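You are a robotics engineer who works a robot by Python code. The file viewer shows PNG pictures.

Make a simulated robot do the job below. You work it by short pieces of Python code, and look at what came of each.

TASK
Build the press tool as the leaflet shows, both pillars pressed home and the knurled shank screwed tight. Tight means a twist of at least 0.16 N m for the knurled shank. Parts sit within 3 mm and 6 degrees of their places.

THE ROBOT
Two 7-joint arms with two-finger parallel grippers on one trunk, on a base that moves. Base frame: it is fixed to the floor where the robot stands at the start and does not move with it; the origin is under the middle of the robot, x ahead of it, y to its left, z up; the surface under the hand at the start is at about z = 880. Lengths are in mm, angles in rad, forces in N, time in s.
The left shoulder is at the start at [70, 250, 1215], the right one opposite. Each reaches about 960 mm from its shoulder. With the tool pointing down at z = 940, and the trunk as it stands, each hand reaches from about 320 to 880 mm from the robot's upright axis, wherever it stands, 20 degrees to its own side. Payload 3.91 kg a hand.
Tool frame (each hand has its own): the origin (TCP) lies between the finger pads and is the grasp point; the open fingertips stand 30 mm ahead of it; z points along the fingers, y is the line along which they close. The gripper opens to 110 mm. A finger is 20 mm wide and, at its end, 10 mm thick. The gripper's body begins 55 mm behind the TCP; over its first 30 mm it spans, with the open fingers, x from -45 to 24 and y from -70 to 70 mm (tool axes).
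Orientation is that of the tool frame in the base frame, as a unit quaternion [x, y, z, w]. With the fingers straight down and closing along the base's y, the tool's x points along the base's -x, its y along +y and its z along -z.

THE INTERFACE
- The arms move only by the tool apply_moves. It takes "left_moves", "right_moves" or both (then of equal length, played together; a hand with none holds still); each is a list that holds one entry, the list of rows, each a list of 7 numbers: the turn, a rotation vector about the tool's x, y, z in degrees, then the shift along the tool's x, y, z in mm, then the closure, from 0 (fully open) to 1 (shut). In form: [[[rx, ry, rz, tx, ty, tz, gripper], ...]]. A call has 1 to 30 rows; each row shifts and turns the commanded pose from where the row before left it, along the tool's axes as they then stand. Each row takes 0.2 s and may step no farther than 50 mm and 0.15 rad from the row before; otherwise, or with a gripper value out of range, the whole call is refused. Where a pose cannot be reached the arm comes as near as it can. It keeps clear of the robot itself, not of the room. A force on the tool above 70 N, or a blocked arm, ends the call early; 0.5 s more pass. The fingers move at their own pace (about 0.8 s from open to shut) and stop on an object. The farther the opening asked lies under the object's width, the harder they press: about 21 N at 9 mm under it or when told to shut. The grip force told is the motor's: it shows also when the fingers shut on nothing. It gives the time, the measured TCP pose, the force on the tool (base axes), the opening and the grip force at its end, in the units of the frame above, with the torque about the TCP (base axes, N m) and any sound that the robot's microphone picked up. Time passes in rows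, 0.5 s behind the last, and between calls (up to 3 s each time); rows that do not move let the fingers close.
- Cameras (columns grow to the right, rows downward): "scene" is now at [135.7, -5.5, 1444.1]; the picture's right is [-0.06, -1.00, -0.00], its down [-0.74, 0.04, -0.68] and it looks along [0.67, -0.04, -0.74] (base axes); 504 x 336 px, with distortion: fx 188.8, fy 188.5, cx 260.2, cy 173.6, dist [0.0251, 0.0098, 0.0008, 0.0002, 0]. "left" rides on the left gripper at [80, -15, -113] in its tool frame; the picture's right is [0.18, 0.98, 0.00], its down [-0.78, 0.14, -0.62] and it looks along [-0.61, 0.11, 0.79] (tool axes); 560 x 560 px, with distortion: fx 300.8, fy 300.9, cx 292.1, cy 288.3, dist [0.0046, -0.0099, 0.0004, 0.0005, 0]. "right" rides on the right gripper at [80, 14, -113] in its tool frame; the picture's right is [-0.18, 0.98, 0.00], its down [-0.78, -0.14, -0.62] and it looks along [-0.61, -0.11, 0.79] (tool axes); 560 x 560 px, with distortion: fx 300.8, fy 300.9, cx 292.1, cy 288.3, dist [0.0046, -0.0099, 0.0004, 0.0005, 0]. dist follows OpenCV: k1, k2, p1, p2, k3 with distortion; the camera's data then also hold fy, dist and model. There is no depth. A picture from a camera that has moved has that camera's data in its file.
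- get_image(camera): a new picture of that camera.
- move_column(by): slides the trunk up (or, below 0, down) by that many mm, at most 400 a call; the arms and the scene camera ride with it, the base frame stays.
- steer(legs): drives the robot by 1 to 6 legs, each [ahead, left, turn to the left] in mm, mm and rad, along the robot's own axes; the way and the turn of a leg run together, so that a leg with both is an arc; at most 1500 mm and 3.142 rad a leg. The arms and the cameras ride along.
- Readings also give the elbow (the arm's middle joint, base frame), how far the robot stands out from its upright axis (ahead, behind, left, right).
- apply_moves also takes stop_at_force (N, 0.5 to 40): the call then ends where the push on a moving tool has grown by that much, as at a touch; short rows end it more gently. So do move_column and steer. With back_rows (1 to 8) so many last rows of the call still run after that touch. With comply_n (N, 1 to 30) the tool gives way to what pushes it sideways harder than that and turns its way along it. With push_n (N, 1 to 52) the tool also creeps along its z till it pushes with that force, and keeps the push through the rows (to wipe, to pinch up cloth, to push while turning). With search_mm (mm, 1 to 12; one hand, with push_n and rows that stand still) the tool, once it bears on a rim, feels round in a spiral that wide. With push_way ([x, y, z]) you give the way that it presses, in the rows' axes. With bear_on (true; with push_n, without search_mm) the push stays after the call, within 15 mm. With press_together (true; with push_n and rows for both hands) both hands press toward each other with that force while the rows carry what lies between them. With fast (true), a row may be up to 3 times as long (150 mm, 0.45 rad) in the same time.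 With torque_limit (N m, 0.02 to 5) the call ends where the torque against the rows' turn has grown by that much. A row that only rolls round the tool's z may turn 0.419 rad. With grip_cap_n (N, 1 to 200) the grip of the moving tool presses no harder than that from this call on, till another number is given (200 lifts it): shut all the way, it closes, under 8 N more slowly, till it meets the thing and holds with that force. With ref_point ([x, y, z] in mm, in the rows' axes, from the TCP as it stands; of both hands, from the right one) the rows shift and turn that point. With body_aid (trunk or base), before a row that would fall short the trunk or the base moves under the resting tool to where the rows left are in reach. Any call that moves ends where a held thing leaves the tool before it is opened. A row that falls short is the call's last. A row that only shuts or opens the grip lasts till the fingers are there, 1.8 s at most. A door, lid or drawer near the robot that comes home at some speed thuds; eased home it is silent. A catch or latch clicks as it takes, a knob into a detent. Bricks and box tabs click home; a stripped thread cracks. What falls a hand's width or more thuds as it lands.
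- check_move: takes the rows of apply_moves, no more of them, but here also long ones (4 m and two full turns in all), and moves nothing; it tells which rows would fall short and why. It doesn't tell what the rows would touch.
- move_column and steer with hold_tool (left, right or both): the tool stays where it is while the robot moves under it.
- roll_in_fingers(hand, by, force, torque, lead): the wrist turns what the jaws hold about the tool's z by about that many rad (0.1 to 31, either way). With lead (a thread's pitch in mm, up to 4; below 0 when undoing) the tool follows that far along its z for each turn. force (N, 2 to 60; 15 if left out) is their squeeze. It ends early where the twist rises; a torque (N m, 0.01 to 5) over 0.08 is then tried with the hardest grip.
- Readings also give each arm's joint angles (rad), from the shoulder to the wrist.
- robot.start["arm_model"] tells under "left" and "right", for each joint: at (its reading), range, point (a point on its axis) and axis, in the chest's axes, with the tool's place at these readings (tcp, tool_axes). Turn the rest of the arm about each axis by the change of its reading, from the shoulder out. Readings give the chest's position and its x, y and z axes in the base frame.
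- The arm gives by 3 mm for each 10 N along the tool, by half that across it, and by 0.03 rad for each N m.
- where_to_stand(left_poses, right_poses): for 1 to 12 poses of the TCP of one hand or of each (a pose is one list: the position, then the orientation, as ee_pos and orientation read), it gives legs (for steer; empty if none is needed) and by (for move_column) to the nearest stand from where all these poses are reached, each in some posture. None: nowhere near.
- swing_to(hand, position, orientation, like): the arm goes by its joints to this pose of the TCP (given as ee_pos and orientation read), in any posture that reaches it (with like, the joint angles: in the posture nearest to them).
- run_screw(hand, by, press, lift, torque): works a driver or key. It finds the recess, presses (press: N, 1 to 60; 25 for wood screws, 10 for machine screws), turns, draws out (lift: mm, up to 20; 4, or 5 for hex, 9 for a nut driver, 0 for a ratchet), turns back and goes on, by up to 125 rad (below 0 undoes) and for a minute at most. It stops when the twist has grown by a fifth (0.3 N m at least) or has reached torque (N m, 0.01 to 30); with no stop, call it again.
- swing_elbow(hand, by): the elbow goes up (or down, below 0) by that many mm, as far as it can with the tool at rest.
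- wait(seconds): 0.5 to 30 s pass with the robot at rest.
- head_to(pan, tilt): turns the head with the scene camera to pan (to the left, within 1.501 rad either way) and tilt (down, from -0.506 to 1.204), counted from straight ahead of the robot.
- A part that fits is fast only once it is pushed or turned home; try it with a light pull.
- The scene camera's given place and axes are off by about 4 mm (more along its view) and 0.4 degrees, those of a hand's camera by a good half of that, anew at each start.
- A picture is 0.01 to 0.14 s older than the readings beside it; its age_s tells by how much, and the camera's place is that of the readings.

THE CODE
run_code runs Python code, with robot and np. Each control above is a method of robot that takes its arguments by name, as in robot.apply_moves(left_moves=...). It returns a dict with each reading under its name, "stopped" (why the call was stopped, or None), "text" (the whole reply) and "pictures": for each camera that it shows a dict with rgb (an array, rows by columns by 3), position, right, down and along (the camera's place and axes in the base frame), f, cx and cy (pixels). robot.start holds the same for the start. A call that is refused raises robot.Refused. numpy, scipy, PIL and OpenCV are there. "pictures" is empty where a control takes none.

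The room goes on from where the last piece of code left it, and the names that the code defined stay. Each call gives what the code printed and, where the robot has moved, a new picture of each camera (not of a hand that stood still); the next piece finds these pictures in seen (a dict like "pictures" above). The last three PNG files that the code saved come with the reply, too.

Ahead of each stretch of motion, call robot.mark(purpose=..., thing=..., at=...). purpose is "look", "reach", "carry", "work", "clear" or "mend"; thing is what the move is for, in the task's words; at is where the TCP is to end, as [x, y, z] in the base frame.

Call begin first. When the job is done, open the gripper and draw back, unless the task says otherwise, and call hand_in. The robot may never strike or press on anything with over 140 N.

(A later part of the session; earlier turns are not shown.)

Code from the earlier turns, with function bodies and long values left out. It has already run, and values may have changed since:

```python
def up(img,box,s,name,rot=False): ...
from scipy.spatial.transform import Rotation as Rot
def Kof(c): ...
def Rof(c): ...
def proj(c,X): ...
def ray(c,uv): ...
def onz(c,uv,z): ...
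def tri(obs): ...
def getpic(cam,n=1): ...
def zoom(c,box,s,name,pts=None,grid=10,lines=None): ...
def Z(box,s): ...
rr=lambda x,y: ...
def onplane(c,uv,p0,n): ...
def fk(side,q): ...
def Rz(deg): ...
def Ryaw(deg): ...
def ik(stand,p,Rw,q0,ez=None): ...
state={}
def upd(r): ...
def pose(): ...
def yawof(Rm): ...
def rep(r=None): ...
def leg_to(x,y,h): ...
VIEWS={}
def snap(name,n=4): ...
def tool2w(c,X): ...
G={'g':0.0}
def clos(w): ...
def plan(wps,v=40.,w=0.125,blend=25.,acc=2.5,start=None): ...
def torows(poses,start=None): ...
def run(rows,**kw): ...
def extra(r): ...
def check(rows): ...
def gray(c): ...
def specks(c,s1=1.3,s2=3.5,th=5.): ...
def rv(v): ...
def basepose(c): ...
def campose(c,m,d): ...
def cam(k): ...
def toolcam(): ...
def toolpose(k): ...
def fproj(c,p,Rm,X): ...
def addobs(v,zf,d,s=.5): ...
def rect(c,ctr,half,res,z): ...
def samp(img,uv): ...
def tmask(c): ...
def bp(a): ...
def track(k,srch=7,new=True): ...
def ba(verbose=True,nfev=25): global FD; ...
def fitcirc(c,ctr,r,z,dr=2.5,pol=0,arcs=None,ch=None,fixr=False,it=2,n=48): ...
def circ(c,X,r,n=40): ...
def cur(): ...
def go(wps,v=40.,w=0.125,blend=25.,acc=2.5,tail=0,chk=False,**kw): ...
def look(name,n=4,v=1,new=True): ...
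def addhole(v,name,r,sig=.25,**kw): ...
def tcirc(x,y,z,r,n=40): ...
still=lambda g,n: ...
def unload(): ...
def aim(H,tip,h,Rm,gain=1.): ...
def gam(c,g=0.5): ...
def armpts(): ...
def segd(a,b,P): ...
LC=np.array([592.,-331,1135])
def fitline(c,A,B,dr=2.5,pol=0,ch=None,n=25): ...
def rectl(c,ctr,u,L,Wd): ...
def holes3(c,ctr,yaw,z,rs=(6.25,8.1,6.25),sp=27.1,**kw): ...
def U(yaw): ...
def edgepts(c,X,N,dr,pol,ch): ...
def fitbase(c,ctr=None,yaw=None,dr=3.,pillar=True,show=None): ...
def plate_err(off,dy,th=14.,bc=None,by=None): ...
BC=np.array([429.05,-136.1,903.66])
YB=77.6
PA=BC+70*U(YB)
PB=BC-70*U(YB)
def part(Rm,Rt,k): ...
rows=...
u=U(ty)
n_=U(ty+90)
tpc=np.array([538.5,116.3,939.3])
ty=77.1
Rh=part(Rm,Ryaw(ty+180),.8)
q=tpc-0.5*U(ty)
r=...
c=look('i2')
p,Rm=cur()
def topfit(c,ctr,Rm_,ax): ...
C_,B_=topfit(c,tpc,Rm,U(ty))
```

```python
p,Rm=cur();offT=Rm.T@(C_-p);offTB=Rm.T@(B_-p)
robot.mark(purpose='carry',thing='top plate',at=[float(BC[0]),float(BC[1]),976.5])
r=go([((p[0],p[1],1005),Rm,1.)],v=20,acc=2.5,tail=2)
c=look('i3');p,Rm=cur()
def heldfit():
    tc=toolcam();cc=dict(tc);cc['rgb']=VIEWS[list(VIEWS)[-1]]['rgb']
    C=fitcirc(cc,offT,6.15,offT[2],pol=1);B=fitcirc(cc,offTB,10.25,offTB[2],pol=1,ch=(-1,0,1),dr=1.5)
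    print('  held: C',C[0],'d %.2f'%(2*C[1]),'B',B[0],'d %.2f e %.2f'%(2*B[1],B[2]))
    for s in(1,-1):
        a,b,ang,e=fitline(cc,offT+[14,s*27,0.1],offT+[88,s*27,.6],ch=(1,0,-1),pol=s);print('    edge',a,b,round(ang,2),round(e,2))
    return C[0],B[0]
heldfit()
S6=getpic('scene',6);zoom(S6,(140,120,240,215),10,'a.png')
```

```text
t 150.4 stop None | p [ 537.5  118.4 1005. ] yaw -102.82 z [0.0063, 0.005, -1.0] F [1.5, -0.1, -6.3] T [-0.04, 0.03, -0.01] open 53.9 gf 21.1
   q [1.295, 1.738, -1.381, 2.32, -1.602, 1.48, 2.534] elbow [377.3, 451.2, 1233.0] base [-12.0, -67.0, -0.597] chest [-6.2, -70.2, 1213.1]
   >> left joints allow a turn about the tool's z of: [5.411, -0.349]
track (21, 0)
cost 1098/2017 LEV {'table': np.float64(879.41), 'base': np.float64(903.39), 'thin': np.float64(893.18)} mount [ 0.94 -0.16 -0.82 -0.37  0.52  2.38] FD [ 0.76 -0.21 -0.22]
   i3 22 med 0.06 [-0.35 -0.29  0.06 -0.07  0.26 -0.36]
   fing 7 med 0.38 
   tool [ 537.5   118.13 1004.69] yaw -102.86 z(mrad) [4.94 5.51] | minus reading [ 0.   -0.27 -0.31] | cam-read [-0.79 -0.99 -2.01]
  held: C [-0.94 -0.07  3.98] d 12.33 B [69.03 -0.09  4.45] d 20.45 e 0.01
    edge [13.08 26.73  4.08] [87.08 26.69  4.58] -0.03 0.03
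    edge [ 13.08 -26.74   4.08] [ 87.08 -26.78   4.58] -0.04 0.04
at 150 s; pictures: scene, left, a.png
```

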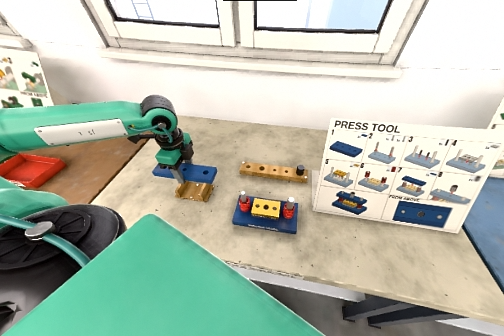

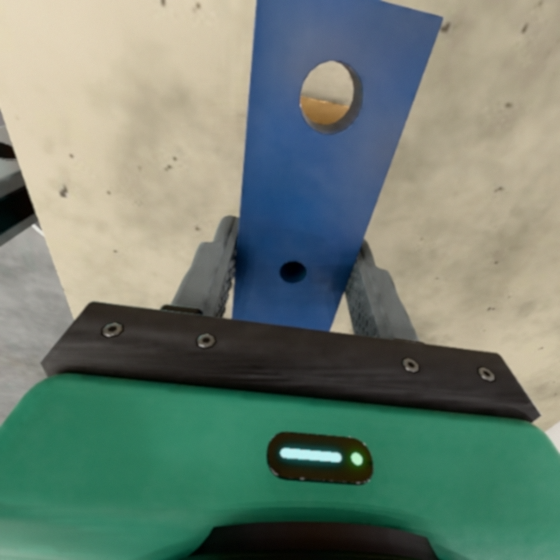

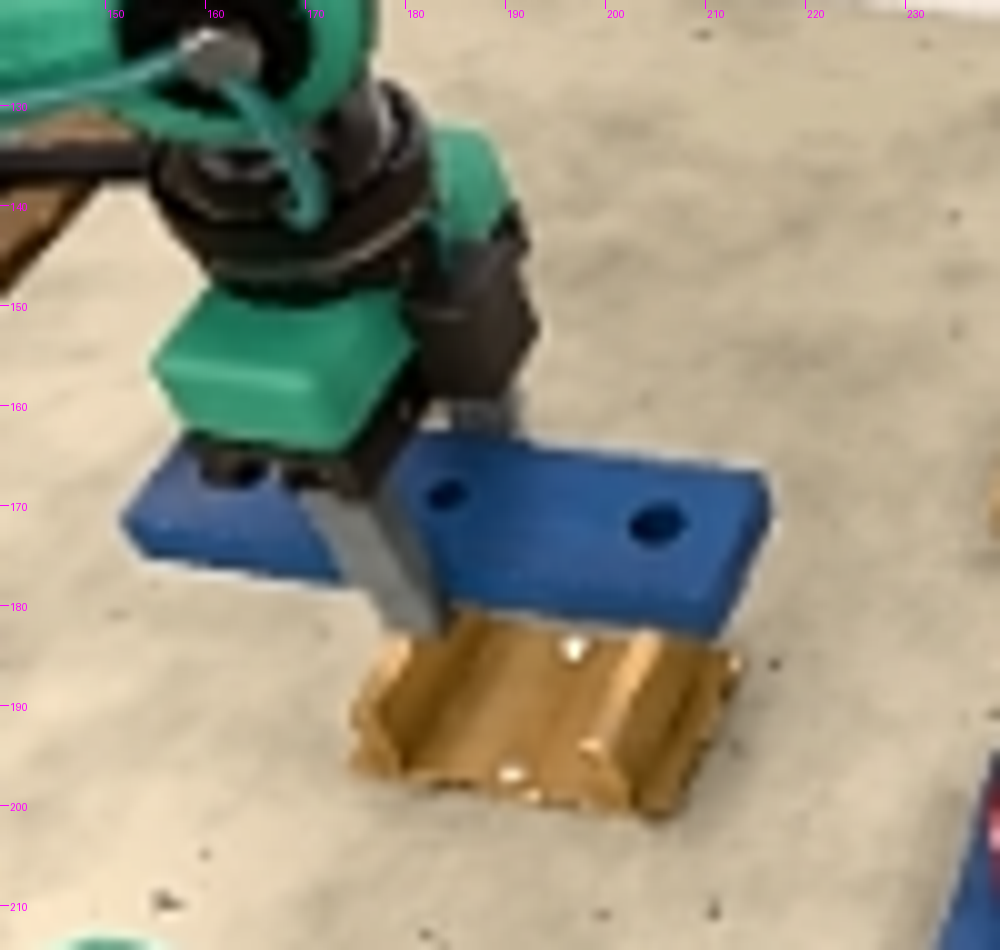

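```python
p,Rm=cur();offT=np.array([-0.94,-0.05,3.98]);offTB=np.array([69.03,-0.07,4.45])
RG=Ryaw(YB)@Rot.from_rotvec([0,.0067,0]).as_matrix();q=BC-RG@offT*[1,1,0];q[2]=1024
r=go([((p[0]-5,p[1]-15,1062),240,1.),((490,-5,1066),170,1.),((q[0]+3,q[1]+6,1062),YB+8,1.),((q[0],q[1],1045),RG,1.),(q,RG,1.)],v=30,w=.14,blend=8,acc=2.5,tail=1,chk=True)
c=look('i4');p,Rm=cur();heldfit();bc,by=fitbase(c)
zoom(c,(280,30,390,160),8,'a.png',lines=[circ(c,PB*[1,1,0]+[0,0,991],8.05),circ(c,p+Rm@(offTB+[0,0,20]),10.3)])
```

```text
t 156.1 stop None | p [ 428.2 -138.5 1026.6] yaw 77.82 z [-0.0025, -0.0097, -0.9999] F [0.6, -0.3, -7.5] T [-0.02, 0.01, 0.0] open 53.9 gf 20.8
   q [1.4, 0.908, -1.374, 2.36, -1.606, 1.677, 0.253] elbow [571.8, 203.0, 1176.0] base [-12.0, -67.0, -0.597] chest [-5.7, -70.6, 1216.2]
   >> left joints allow a turn about the tool's z of: [3.142, -2.618]
track (16, 0)
cost 1187/2063 LEV {'table': np.float64(879.42), 'base': np.float64(903.4), 'thin': np.float64(893.18)} mount [ 0.93 -0.16 -0.84 -0.37  0.52  2.37] FD [ 0.76 -0.21 -0.22]
   i4 19 med 0.20 [-0.24 -0.25  1.51  0.28  0.11 -0.18]
   fing 7 med 0.38 
   tool [ 428.   -137.95 1026.02] yaw 77.73 z(mrad) [-4.1  -9.64] | minus reading [-0.2   0.55 -0.58] | cam-read [ 1.12  1.51 -1.35]
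  held: C [-0.98  0.15  3.98] d 12.39 B [69.03 -0.01  4.45] d 20.43 e 0.09
    edge [13.06 26.75  4.08] [87.06 26.82  4.58] 0.06 0.05
    edge [ 13.06 -26.84   4.08] [ 87.06 -26.43   4.58] 0.32 0.17
  base [ 429.17 -135.7   903.4 ] yaw 77.57 grow -0.00 n [ 0 32  0  2] res 0.05
at 156 s; pictures: scene, left, a.png
```

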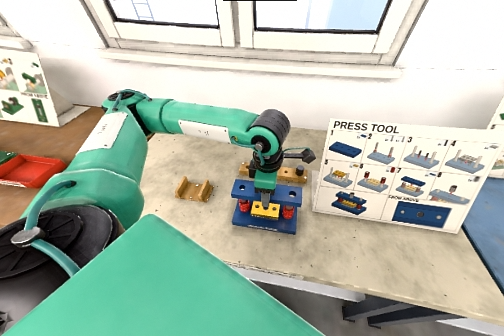

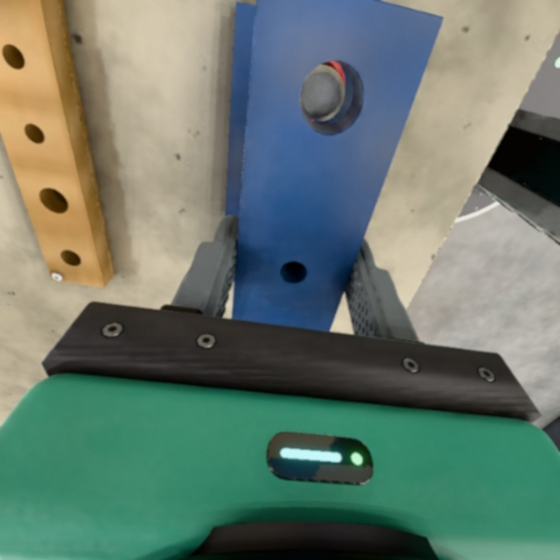

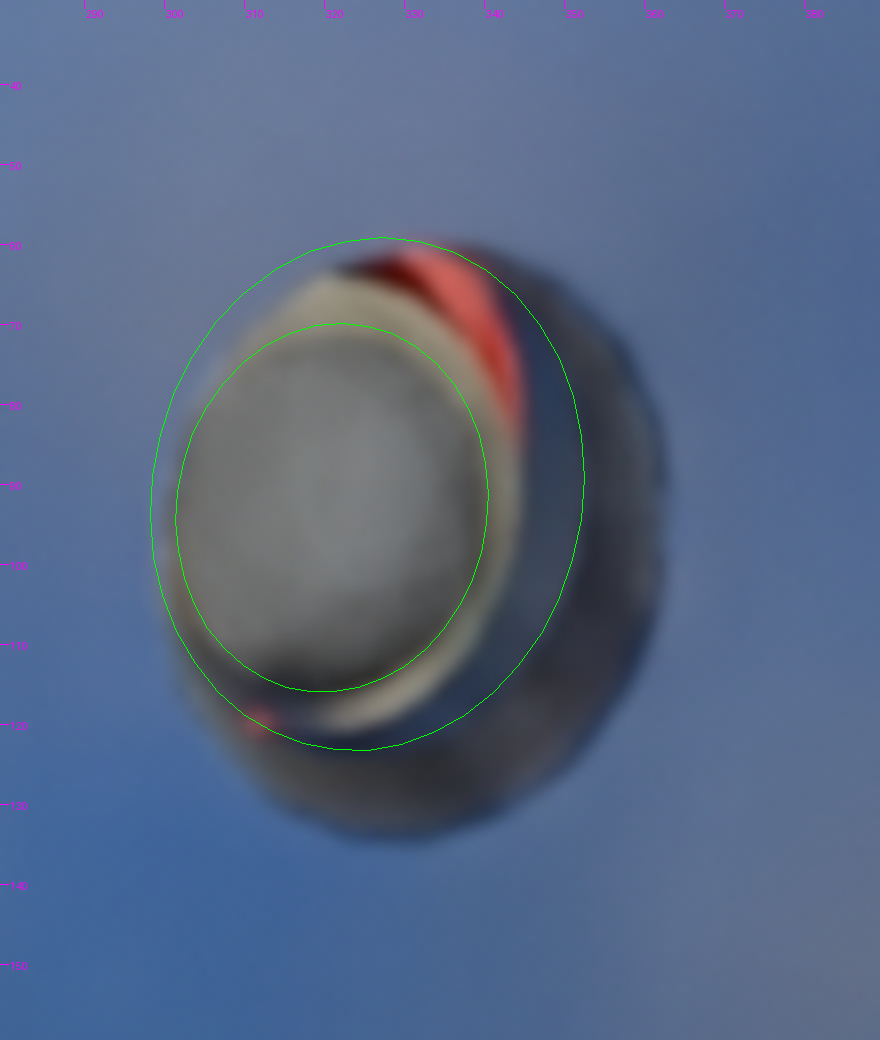

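```python
def top_err(c):
    p,Rm=cur();Xb,r_,e=fitcirc(c,PB,8.05,991,pol=1,arcs=[(100,290)],dr=1.,fixr=True)
    hb=p+Rm@(offTB+[0,0,20]);ha=p+Rm@(2*offT-offTB+[0,0,20])
    print('  pillar B seen',Xb,'e %.2f'%e,'model',PB[:2],'| need B',(PB-hb)[:2],'need A',(PA-ha)[:2],'z',round(hb[2],1),round(ha[2],1),'tilt',Rm[:2,2]*1000)
    e=((PB-hb)+(PA-ha))/2;ey=YB-np.degrees(np.arctan2(*(ha-hb)[1::-1]));return e,ey,(ha[2]+hb[2])/2
e,ey,zb=top_err(c);p,Rm=cur()
r=go([(p+[.85*e[0],.85*e[1],993.5-zb],Rz(ey)@Rm,1.)],v=4,acc=1,stop_at_force=5)
c=look('i5',new=False);bc,by=fitbase(c);e,ey,zb=top_err(c);print(e,ey);p,Rm=cur()
zoom(c,(280,30,390,160),8,'a.png',lines=[circ(c,PB*[1,1,0]+[0,0,991],8.05),circ(c,p+Rm@(offTB+[0,0,20]),10.3)])
```

```text
pillar B seen [ 413.99 -204.12  991.  ] e 0.08 model [ 414.02 -204.47] | need B [0.72 1.18] need A [1.07 1.16] z 1002.3 1001.8 tilt [-4.1  -9.64]
t 158.0 stop None | p [ 430.9 -136.3 1016.8] yaw 77.82 z [-0.0025, -0.0097, -0.9999] F [-0.3, 0.2, -5.6] T [-0.01, -0.03, 0.0] open 53.9 gf 21.7
   q [1.381, 0.916, -1.386, 2.36, -1.634, 1.665, 0.244] elbow [569.8, 204.3, 1170.9] base [-12.0, -67.0, -0.597] chest [-5.7, -70.4, 1216.2]
   >> left joints allow a turn about the tool's z of: [3.142, -2.793]
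track (15, 0)
cost 1235/2101 LEV {'table': np.float64(879.42), 'base': np.float64(903.4), 'thin': np.float64(893.18)} mount [ 0.95 -0.16 -0.85 -0.37  0.52  2.38] FD [ 0.76 -0.21 -0.22]
   i5 16 med 0.22 [ 0.39 -0.53 -0.11 -0.69 -0.18  0.13]
   fing 7 med 0.38 
   tool [ 429.62 -135.94 1016.58] yaw 77.81 z(mrad) [ -3.21 -10.99] | minus reading [-1.28  0.36 -0.22] | cam-read [ 0.26  0.97 -1.2 ]
  base [ 429.07 -136.1   903.4 ] yaw 77.65 grow 0.00 n [ 0 31  0  0] res 0.05
  pillar B seen [ 413.82 -203.83  991.  ] e 0.06 model [ 414.02 -204.47] | need B [-1.02 -0.77] need A [-0.47 -0.84] z 992.9 992.3 tilt [ -3.21 -10.99]
[ -0.74  -0.81 -88.93] -0.2257431100364613
at 158 s; pictures: scene, left, a.png
```

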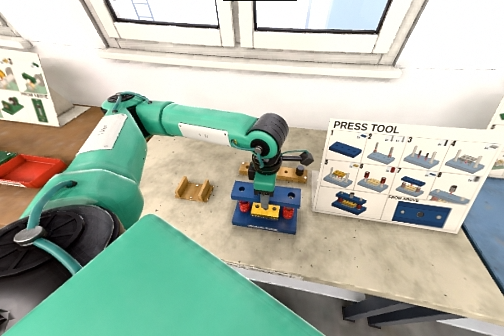

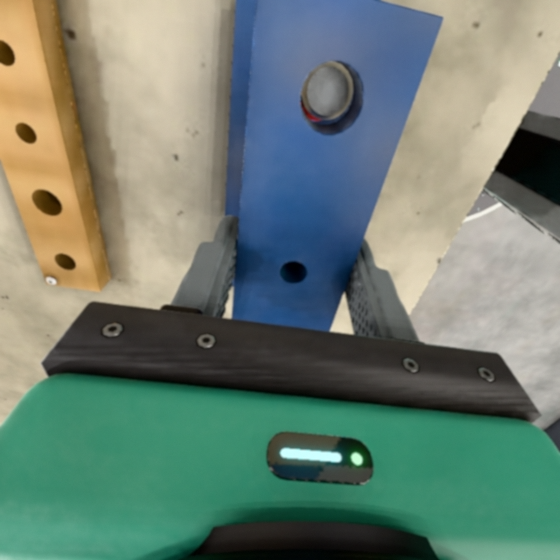

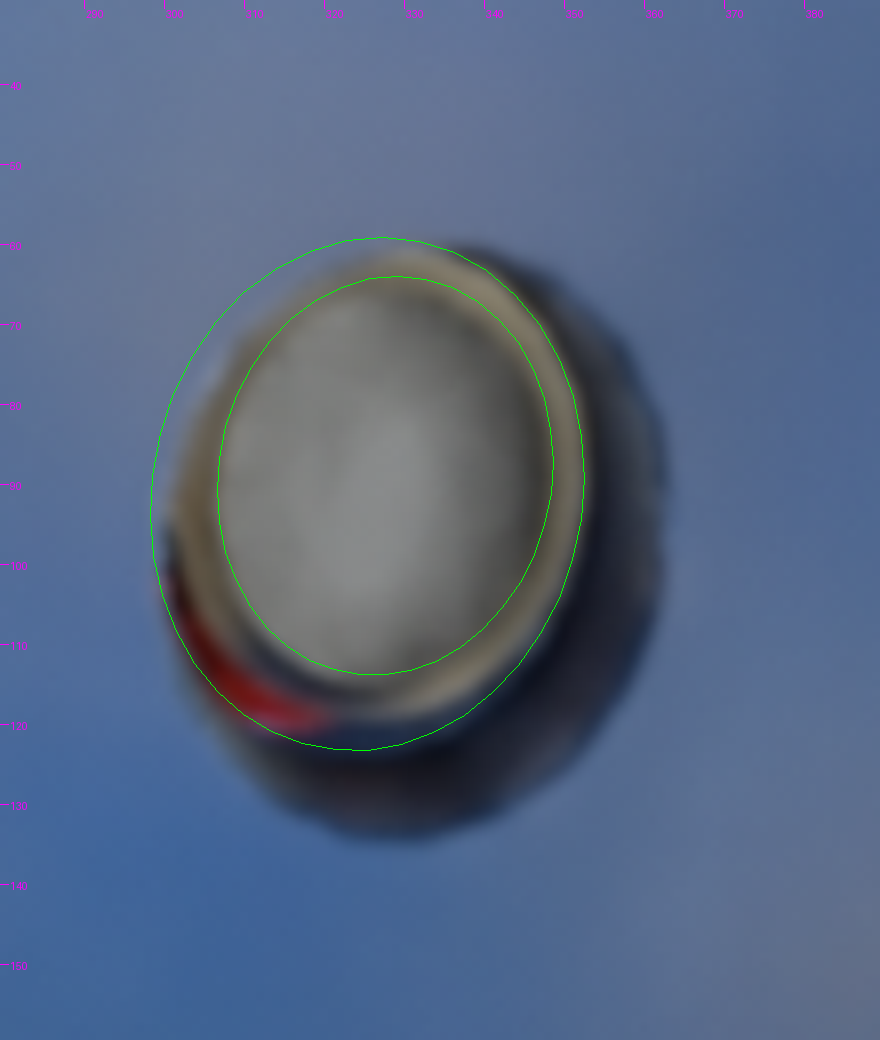

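```python
p,Rm=cur();R2=Rz(-.2)@Rm
r=go([(p+[-.8,-.25,-2],R2,1.),((p[0]-.8,p[1]-.25,972),R2,1.)],v=4,acc=1,blend=.5,stop_at_force=12)
c=look('i6',new=False);p,Rm=cur();print('plate bottom',p+Rm@(offT+[0,0,20]))
```

```text
t 161.2 stop stopped in row 13 (left hand): the force on the tool changed by as much as was asked; the commanded pose now lies on the row's line, as far along as the tool got | p [ 430.  -136.8  979.4] yaw 77.25 z [-0.0038, -0.0081, -1.0] F [0.2, -0.2, -3.4] T [0.02, -0.07, 0.07] open 53.9 gf 21.0
   q [1.307, 0.916, -1.431, 2.351, -1.74, 1.623, 0.227] elbow [569.1, 207.6, 1149.6] base [-12.0, -67.0, -0.597] chest [-5.7, -70.5, 1216.1]
   >> left joints allow a turn about the tool's z of: [3.142, -2.793]
   >> stopped in row 13 (left hand): the force on the tool changed by as much as was asked; the commanded pose now lies on the row's line, as far along as the tool got
track (15, 0)
cost 1301/2139 LEV {'table': np.float64(879.43), 'base': np.float64(903.4), 'thin': np.float64(893.19)} mount [ 0.93 -0.19 -0.83 -0.37  0.52  2.39] FD [ 0.76 -0.21 -0.22]
   i6 16 med 0.26 [-0.09 -0.43 -1.7   0.06  0.27 -0.59]
   fing 7 med 0.38 
   tool [ 429.06 -136.41  978.3 ] yaw 77.39 z(mrad) [-3.02 -7.79] | minus reading [-0.94  0.39 -1.1 ] | cam-read [ 1.39  2.06 -1.63]
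plate bottom [ 429.24 -135.69  954.31]
at 161 s; pictures: scene, left
```

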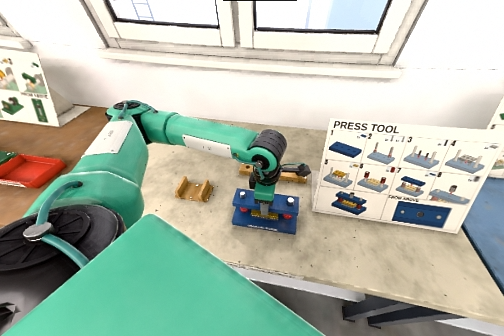

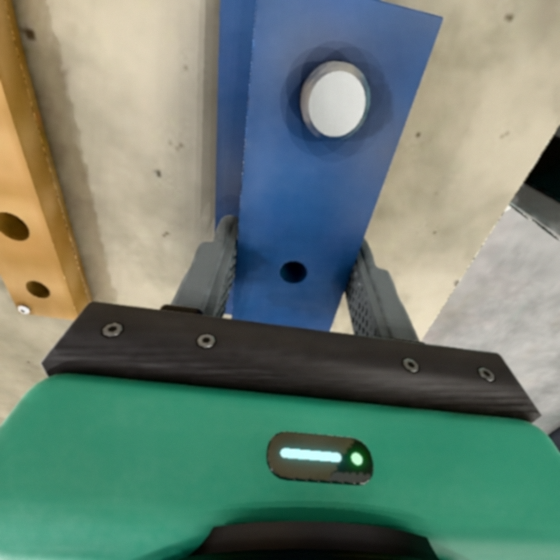

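```python
S7=getpic('scene',8);S7['kind']='scene';S7['d']=np.zeros(6);VIEWS['S7']=S7;cs=cam('S7')
pt=armpts();p,Rm=cur();wc=p-Rm[:,2]*190
q=np.array(state['left_joint angles']);fa=pt[5]-pt[3];fa/=np.linalg.norm(fa);ax6=np.cross(fa,Rm[:,2]);ax6/=np.linalg.norm(ax6);print(wc,pt[5],ax6)
def circ3(c,X,nrm,r):
    a=np.cross(nrm,[.3,.2,1.]);a/=np.linalg.norm(a);b=np.cross(nrm,a);t=np.linspace(0,2*np.pi,40)
    return proj(c,X+r*(np.outer(np.cos(t),a)+np.outer(np.sin(t),b)))
zoom(cs,(215,110,325,215),10,'a.png',lines=[circ3(cs,wc+s*ax6,ax6,45) for s in(-50,50)]+[circ3(cs,p-Rm[:,2]*125,Rm[:,2],40)])
zoom(gam(cs,2.5),(305,105,365,165),14,'b.png',pts=proj(cs,[LC]))
zoom(gam(cam('S4'),2.5),(275,100,335,160),14,'c.png',pts=proj(cam('S4'),[LC]))
```

```text
[ 429.64 -134.93 1168.29] [ 427.28 -131.61 1171.14] [ 0.92 -0.38  0.  ]
at 161 s; pictures: a.png, b.png, c.png
```

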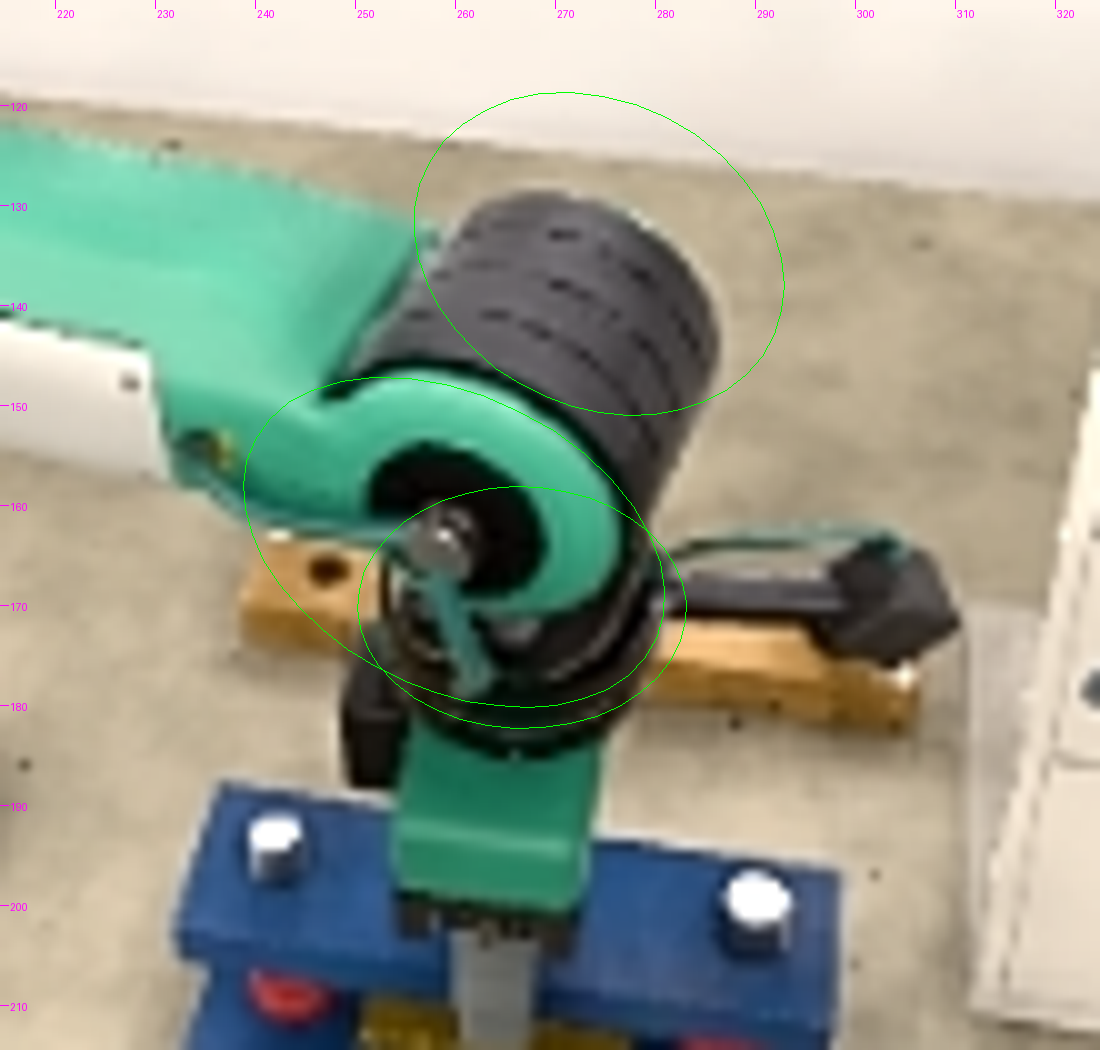

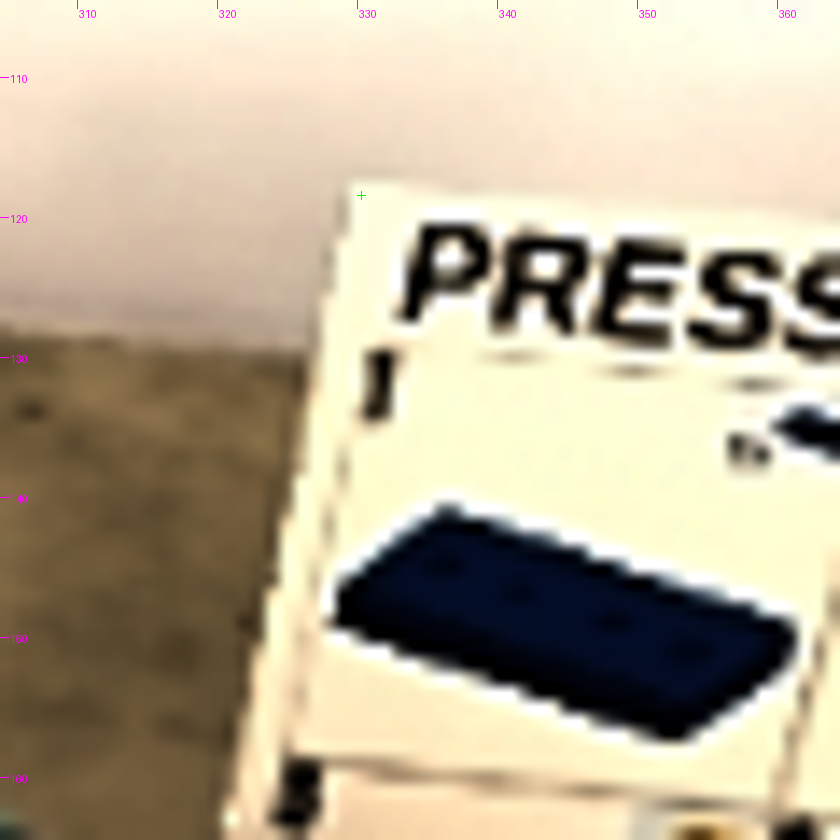

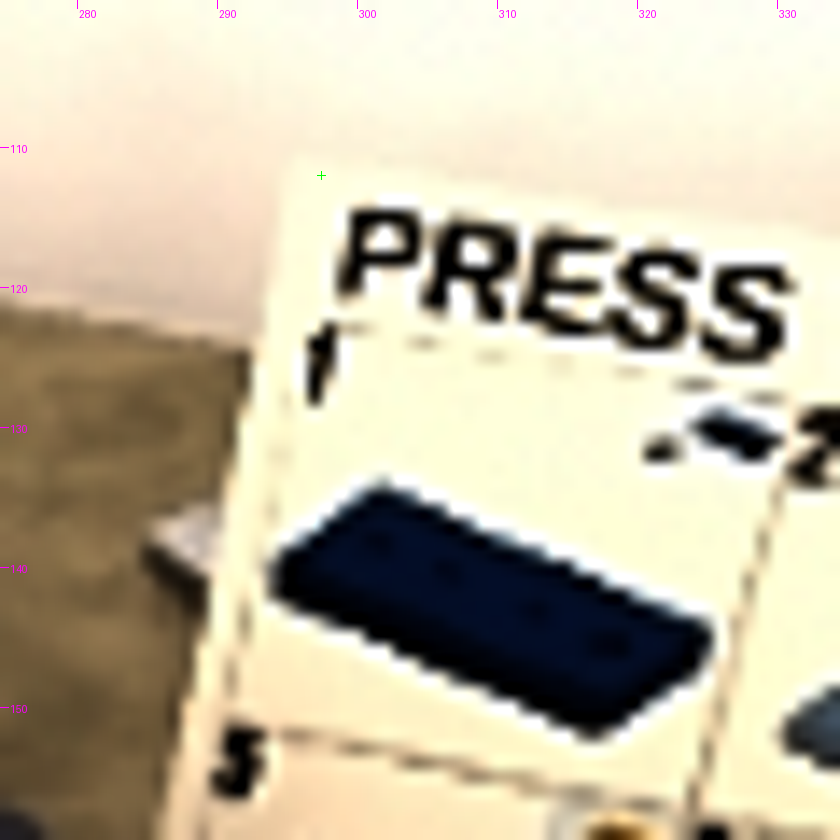

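```python
X,e=tri([(cam('S7'),(329.7,117.5)),(cam('S4'),(295.2,110.8)),(cam('S0'),(364.5,125.8)),(cam('S1'),(280,112))]);print('corner',X,e);LC=X
for k in('d1','d2'):
    cc=cam(k);print(k,fitcirc(cc,(588.4,-274.9),15,937.8,pol=-1,ch=(-1,0,1),dr=2.5))
cc=cam('c1');print(fitcirc(cc,(588.4,-274.9),15,937.8,pol=-1,ch=(-1,0,1),dr=2.5,arcs=[(0,160)]))
sh=np.array([588.4,-274.9,937.8]);cc=cam('d1')
zoom(gam(cc,.7),(160,130,265,240),9,'a.png',lines=[circ(cc,sh,15),circ(cc,sh*[1,1,0]+[0,0,903.5],15)])
sdir=U(256.8);print('corner s,t',(LC-sh)@sdir,(LC-sh)@U(346.8),'foot s',(np.array([432,-292,880])-sh)@sdir)
p,Rm=cur();G0=G['g'];G['g']=clos(72);st=cur()
rowsS=torows(plan([((p[0],p[1],1032),Rm,clos(72)),((520,-145,1035),150,clos(62)),((590,-185,1005),228,clos(54)),((sh[0]+8,sh[1]+36,982),243,clos(52))],v=40,w=.142,blend=14,acc=2,start=st),start=st)
G['g']=G0;check(rowsS)
```

```text
corner [ 577.56 -321.93 1147.21] [array([0.1, 0.1]), array([ 0. , -0.1]), array([ 0.5, -0.6]), array([-0.4,  0.6])]
d1 (array([ 587.87, -274.32,  937.8 ]), np.float64(12.5565263959231), np.float64(0.20323225472323525))
d2 (array([ 587.75, -274.18,  937.8 ]), np.float64(12.550024647592183), np.float64(0.2131332246476898))
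(array([ 588.68, -274.09,  937.8 ]), np.float64(13.525436348305664), np.float64(0.24162195186714452))
corner s,t 48.26593225548543 0.18993698203799755 foot s 52.36227532443762
24 rows: every row is in reach
at 161 s; pictures: scene, a.png
```

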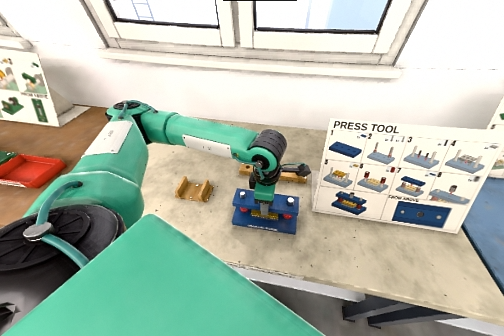

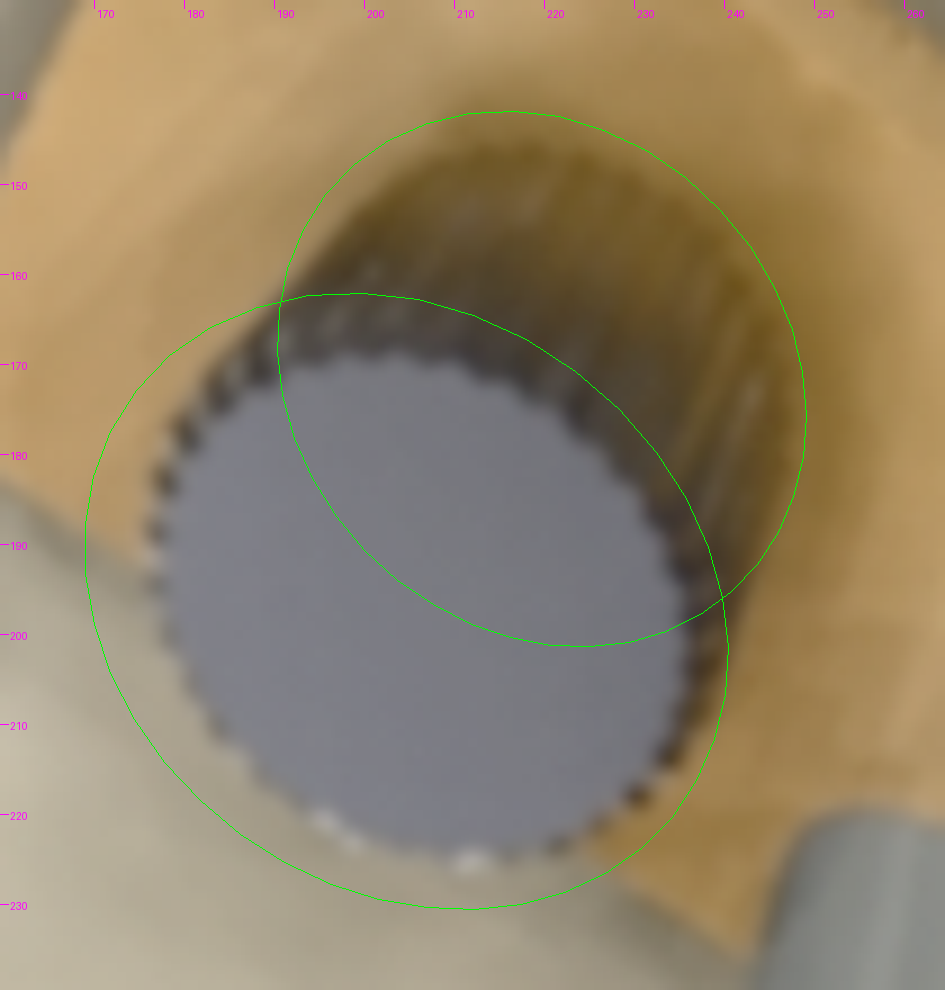

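```python
p,Rm=cur()
robot.mark(purpose='clear',thing='top plate',at=[float(p[0]),float(p[1]),1030])
r=run(still(clos(72),1))
c=look('i7',new=False)
robot.mark(purpose='reach',thing='knurled shank',at=[588.2,-274.6,943])
r=run(rowsS+still(clos(52),1))
c=look('j1');p,Rm=cur()
X,r_,e=fitcirc(c,sh,12.6,937.6,pol=-1,ch=(-1,0,1),dr=2.5);print(X,r_,e)
S8=getpic('scene',6);zoom(S8,(220,90,360,240),7,'a.png')
```

```text
t 161.8 stop None | p [ 428.  -137.1  979.8] yaw 77.41 z [-0.0022, -0.0069, -1.0] F [0.4, -0.6, 0.7] T [0.02, 0.01, 0.01] open 71.9 gf 0.1
   q [1.307, 0.911, -1.433, 2.351, -1.738, 1.625, 0.23] elbow [568.3, 208.8, 1148.6] base [-12.0, -67.0, -0.597] chest [-5.3, -70.0, 1214.8]
   >> left joints allow a turn about the tool's z of: [3.142, -2.793]
track (14, 0)
cost 1330/2179 LEV {'table': np.float64(879.42), 'base': np.float64(903.4), 'thin': np.float64(893.18)} mount [ 0.91 -0.2  -0.86 -0.37  0.52  2.4 ] FD [ 0.76 -0.21 -0.22]
   i7 14 med 0.20 [ 0.11  0.21 -0.06  0.15 -0.27 -0.42]
   fing 7 med 0.38 
   tool [ 427.46 -137.1   978.89] yaw 77.41 z(mrad) [-3.29 -7.56] | minus reading [-0.54 -0.   -0.91] | cam-read [ 1.15  1.25 -1.57]
t 167.0 stop None | p [ 598.9 -240.4  979.8] yaw -116.82 z [0.001, -0.0017, -1.0] F [-0.4, 0.3, 0.2] T [0.01, 0.03, 0.01] open 52.2 gf 0.0
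   q [1.328, 0.721, -1.358, 1.737, -1.744, 1.644, 2.69] elbow [580.0, 132.5, 1146.9] base [-12.0, -67.0, -0.597] chest [-6.8, -70.0, 1217.6]
   >> left joints allow a turn about the tool's z of: [5.585, -0.349]
track (9, 0)
cost 1370/2205 LEV {'table': np.float64(879.53), 'base': np.float64(903.51), 'thin': np.float64(893.28)} mount [ 0.98 -0.25 -0.83 -0.41  0.53  2.22] FD [ 0.8  -0.2  -0.21]
   j1 10 med 0.27 [-0.25 -0.3   0.8  -0.36  0.52  0.23]
   fing 7 med 0.36 
   tool [ 597.1  -239.67  980.14] yaw -116.93 z(mrad) [-0.84  0.01] | minus reading [-1.8   0.73  0.34] | cam-read [-0.2  -1.05 -1.4 ]
[ 588.76 -273.67  937.6 ] 12.359678677238803 0.3522107993943129
at 167 s; pictures: scene, left, a.png
```

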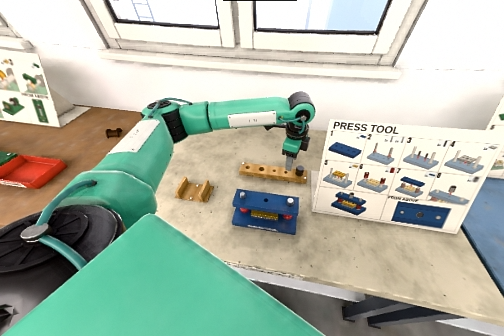

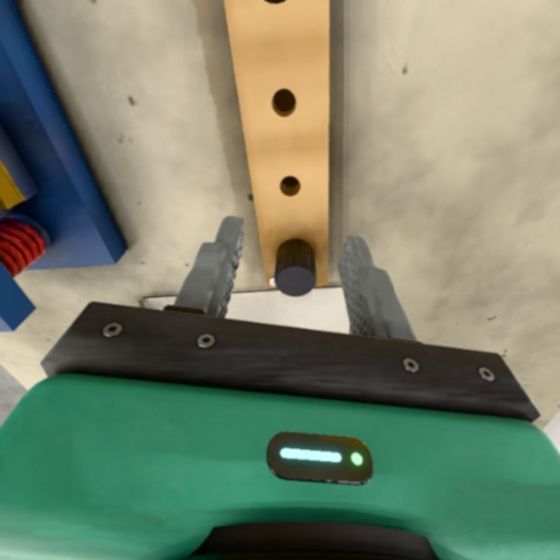

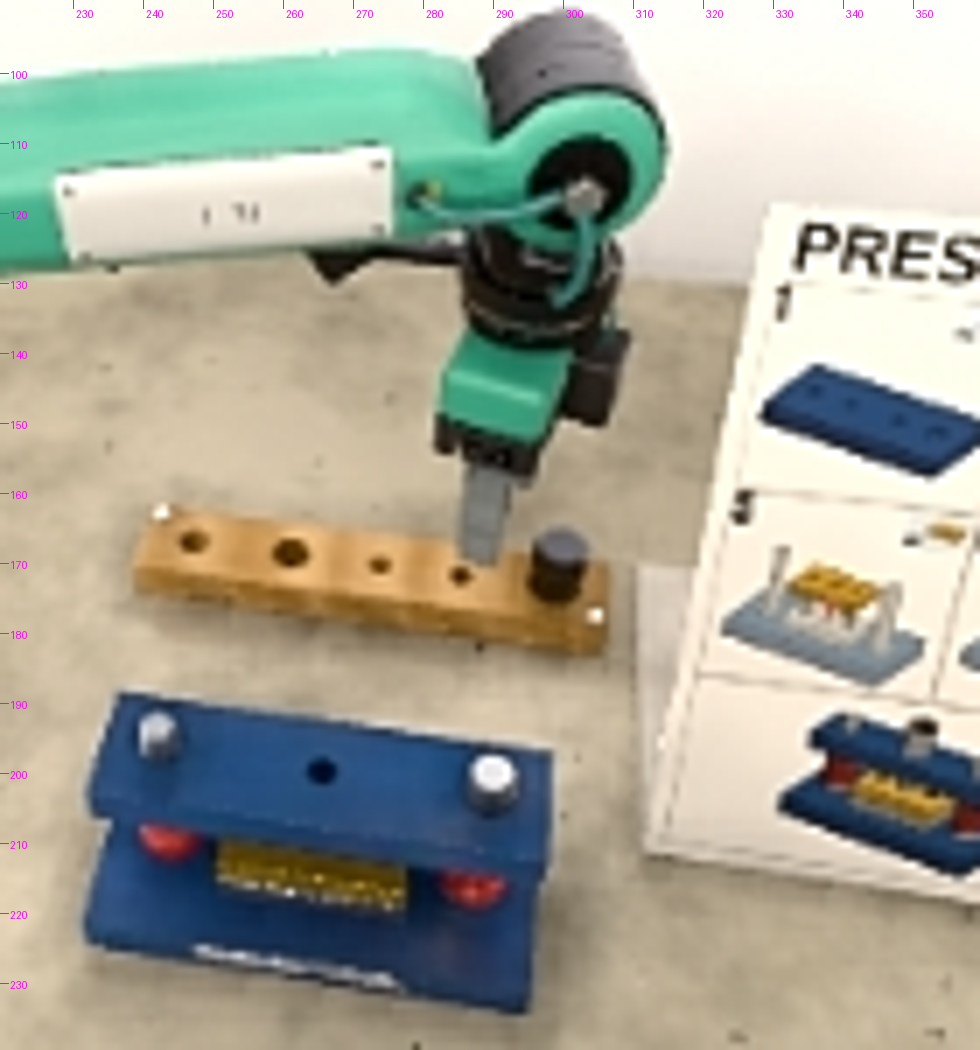

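```python
sh=np.array([588.3,-274.4,937.6]);p,Rm=cur()
r=go([((sh[0]+2,sh[1]+8,958),243,clos(48)),((sh[0]+.2,sh[1]+.8,943),243,clos(40))],v=5,acc=1,blend=4,stop_at_force=5)
c=look('j2');p,Rm=cur()
X,r_,e=fitcirc(c,sh,12.6,937.6,pol=-1,ch=(-1,0,1),dr=2.5);print(X,r_,e,Rm.T@(sh-p))
S8=getpic('scene',6);zoom(S8,(260,90,360,200),8,'a.png')
zoom(gam(c,.7),(245,195,345,310),8,'b.png',lines=[circ(c,sh,12.8),circ(c,sh*[1,1,0]+[0,0,903.5],13)])
```

```text
t 170.2 stop None | p [ 587.  -271.9  943.3] yaw -116.91 z [-0.0007, -0.0028, -1.0] F [0.7, -0.7, -0.2] T [0.0, -0.01, -0.01] open 39.7 gf 0.1
   q [1.286, 0.637, -1.388, 1.672, -1.798, 1.599, 2.709] elbow [580.2, 102.9, 1128.1] base [-12.0, -67.0, -0.597] chest [-6.8, -70.4, 1217.6]
   >> left joints allow a turn about the tool's z of: [5.585, -0.349]
track (8, 1)
cost 1395/2229 LEV {'table': np.float64(879.53), 'base': np.float64(903.51), 'thin': np.float64(893.31)} mount [ 1.06 -0.25 -0.89 -0.39  0.51  2.21] FD [ 0.81 -0.2  -0.21]
   j2 9 med 0.17 [ 0.78  0.48 -0.12  0.37  0.04 -0.02]
   fing 7 med 0.36 
   tool [ 587.23 -272.62  943.22] yaw -116.96 z(mrad) [-0.14 -3.27] | minus reading [ 0.23 -0.72 -0.08] | cam-read [-0.39 -0.83 -1.35]
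[ 588.11 -273.78  937.6 ] 12.08143838586763 0.22883791173014245 [-1.09  1.75  5.63]
at 170 s; pictures: scene, left, a.png, b.png
```

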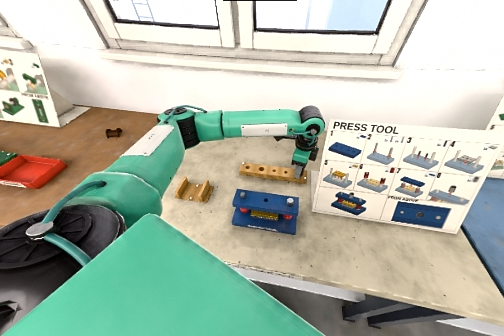

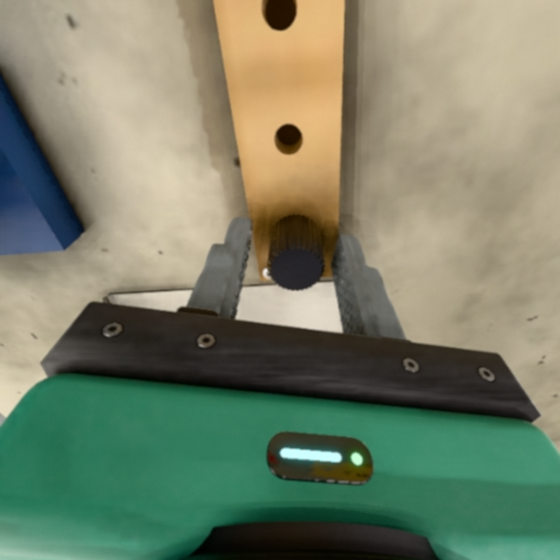

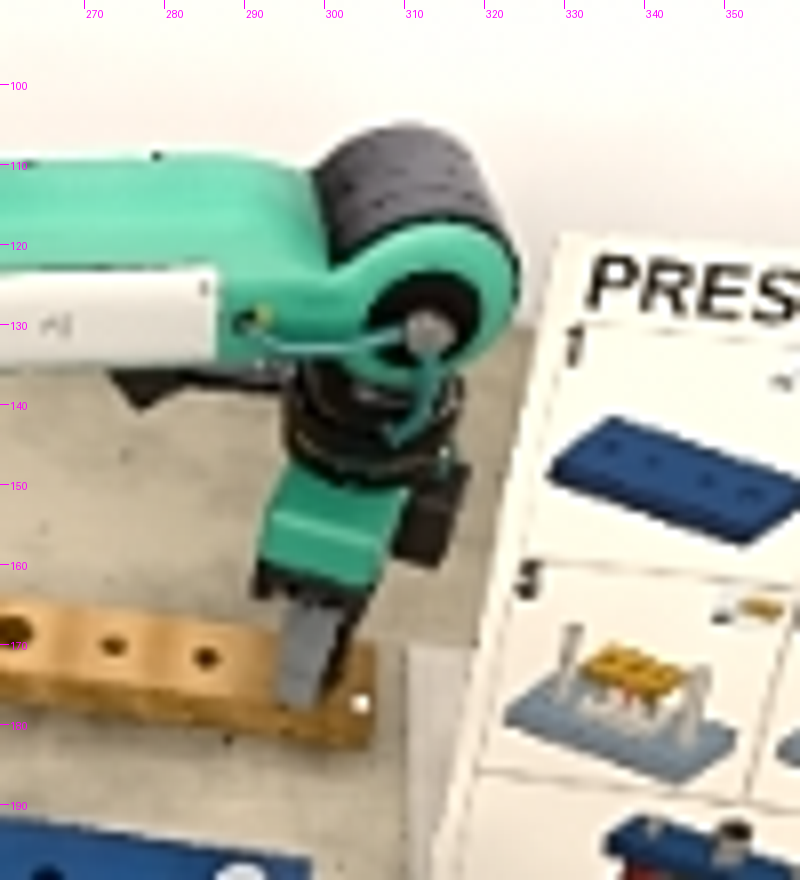

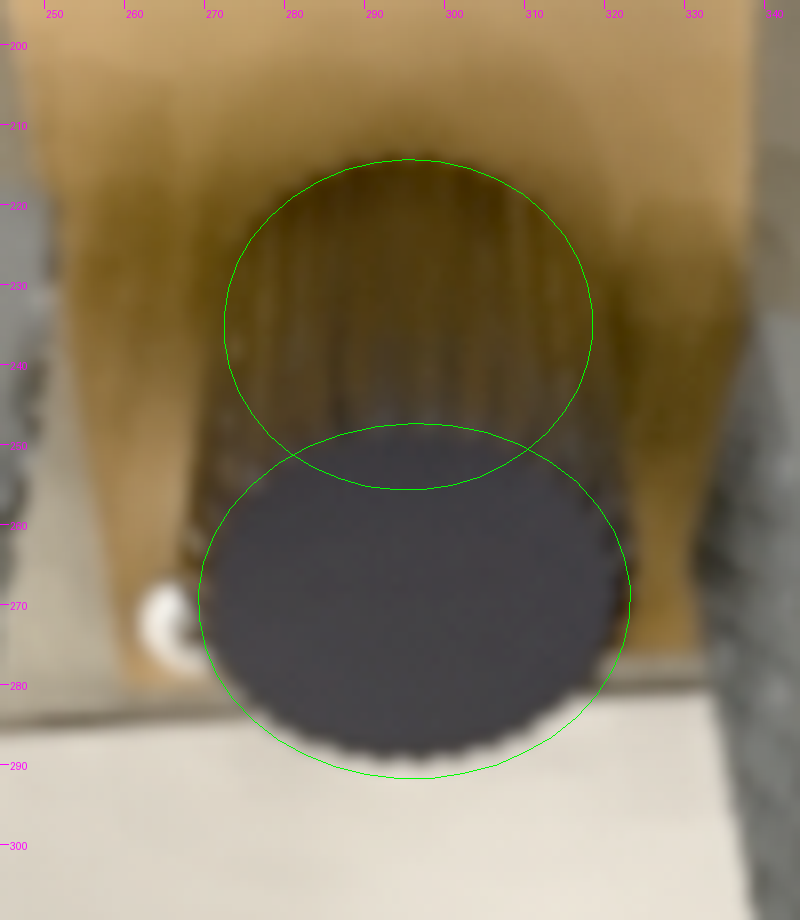

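```python
r=run([[0,0,0,-0.35,0.8,0,clos(35)],[0,0,0,-0.3,0.7,0,clos(32)],[0,0,0,0,0,0,1.]])
c=look('j3');p,Rm=cur();tc=toolcam()
X,r_,e=fitcirc(c,sh,12.3,936.6,pol=-1,ch=(-1,0,1),dr=2.5,arcs=[(200,290)],fixr=True);print(X,r_,e,Rm.T@(X-p),Rm.T@(np.array([588.2,-274.2,903.5])-p))
zoom(gam(c,.7),(245,195,345,310),8,'b.png',lines=[tcirc(0,0,p[2]-936.6,12.5),tcirc(0,0,p[2]-903.5,13)])
```

```text
t 171.2 stop None | p [ 589.8 -274.6  945.2] yaw -116.91 z [-0.001, 0.0017, -1.0] F [0.0, 0.8, 0.7] T [0.0, 0.02, -0.03] open 27.0 gf 21.0
   q [1.288, 0.632, -1.388, 1.663, -1.796, 1.604, 2.705] elbow [580.0, 100.3, 1128.5] base [-12.0, -67.0, -0.597] chest [-7.1, -70.2, 1217.6]
   >> left joints allow a turn about the tool's z of: [5.585, -0.349]
track (10, 0)
cost 1416/2257 LEV {'table': np.float64(879.59), 'base': np.float64(903.57), 'thin': np.float64(893.36)} mount [ 1.04 -0.33 -0.82 -0.44  0.52  2.13] FD [ 0.83 -0.19 -0.2 ]
   j3 10 med 0.13 [-0.38 -0.37  0.74 -0.8   0.45 -0.57]
   fing 7 med 0.35 
   tool [ 588.33 -274.06  944.49] yaw -117.01 z(mrad) [-1.91  1.88] | minus reading [-1.47  0.54 -0.71] | cam-read [-1.27 -1.11 -1.77]
[ 587.77 -274.5   936.6 ] 12.3 0.07062883733303327 [-0.66 -0.28  7.89] [-0.22  0.05 40.99]
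at 171 s; pictures: scene, left, b.png
```

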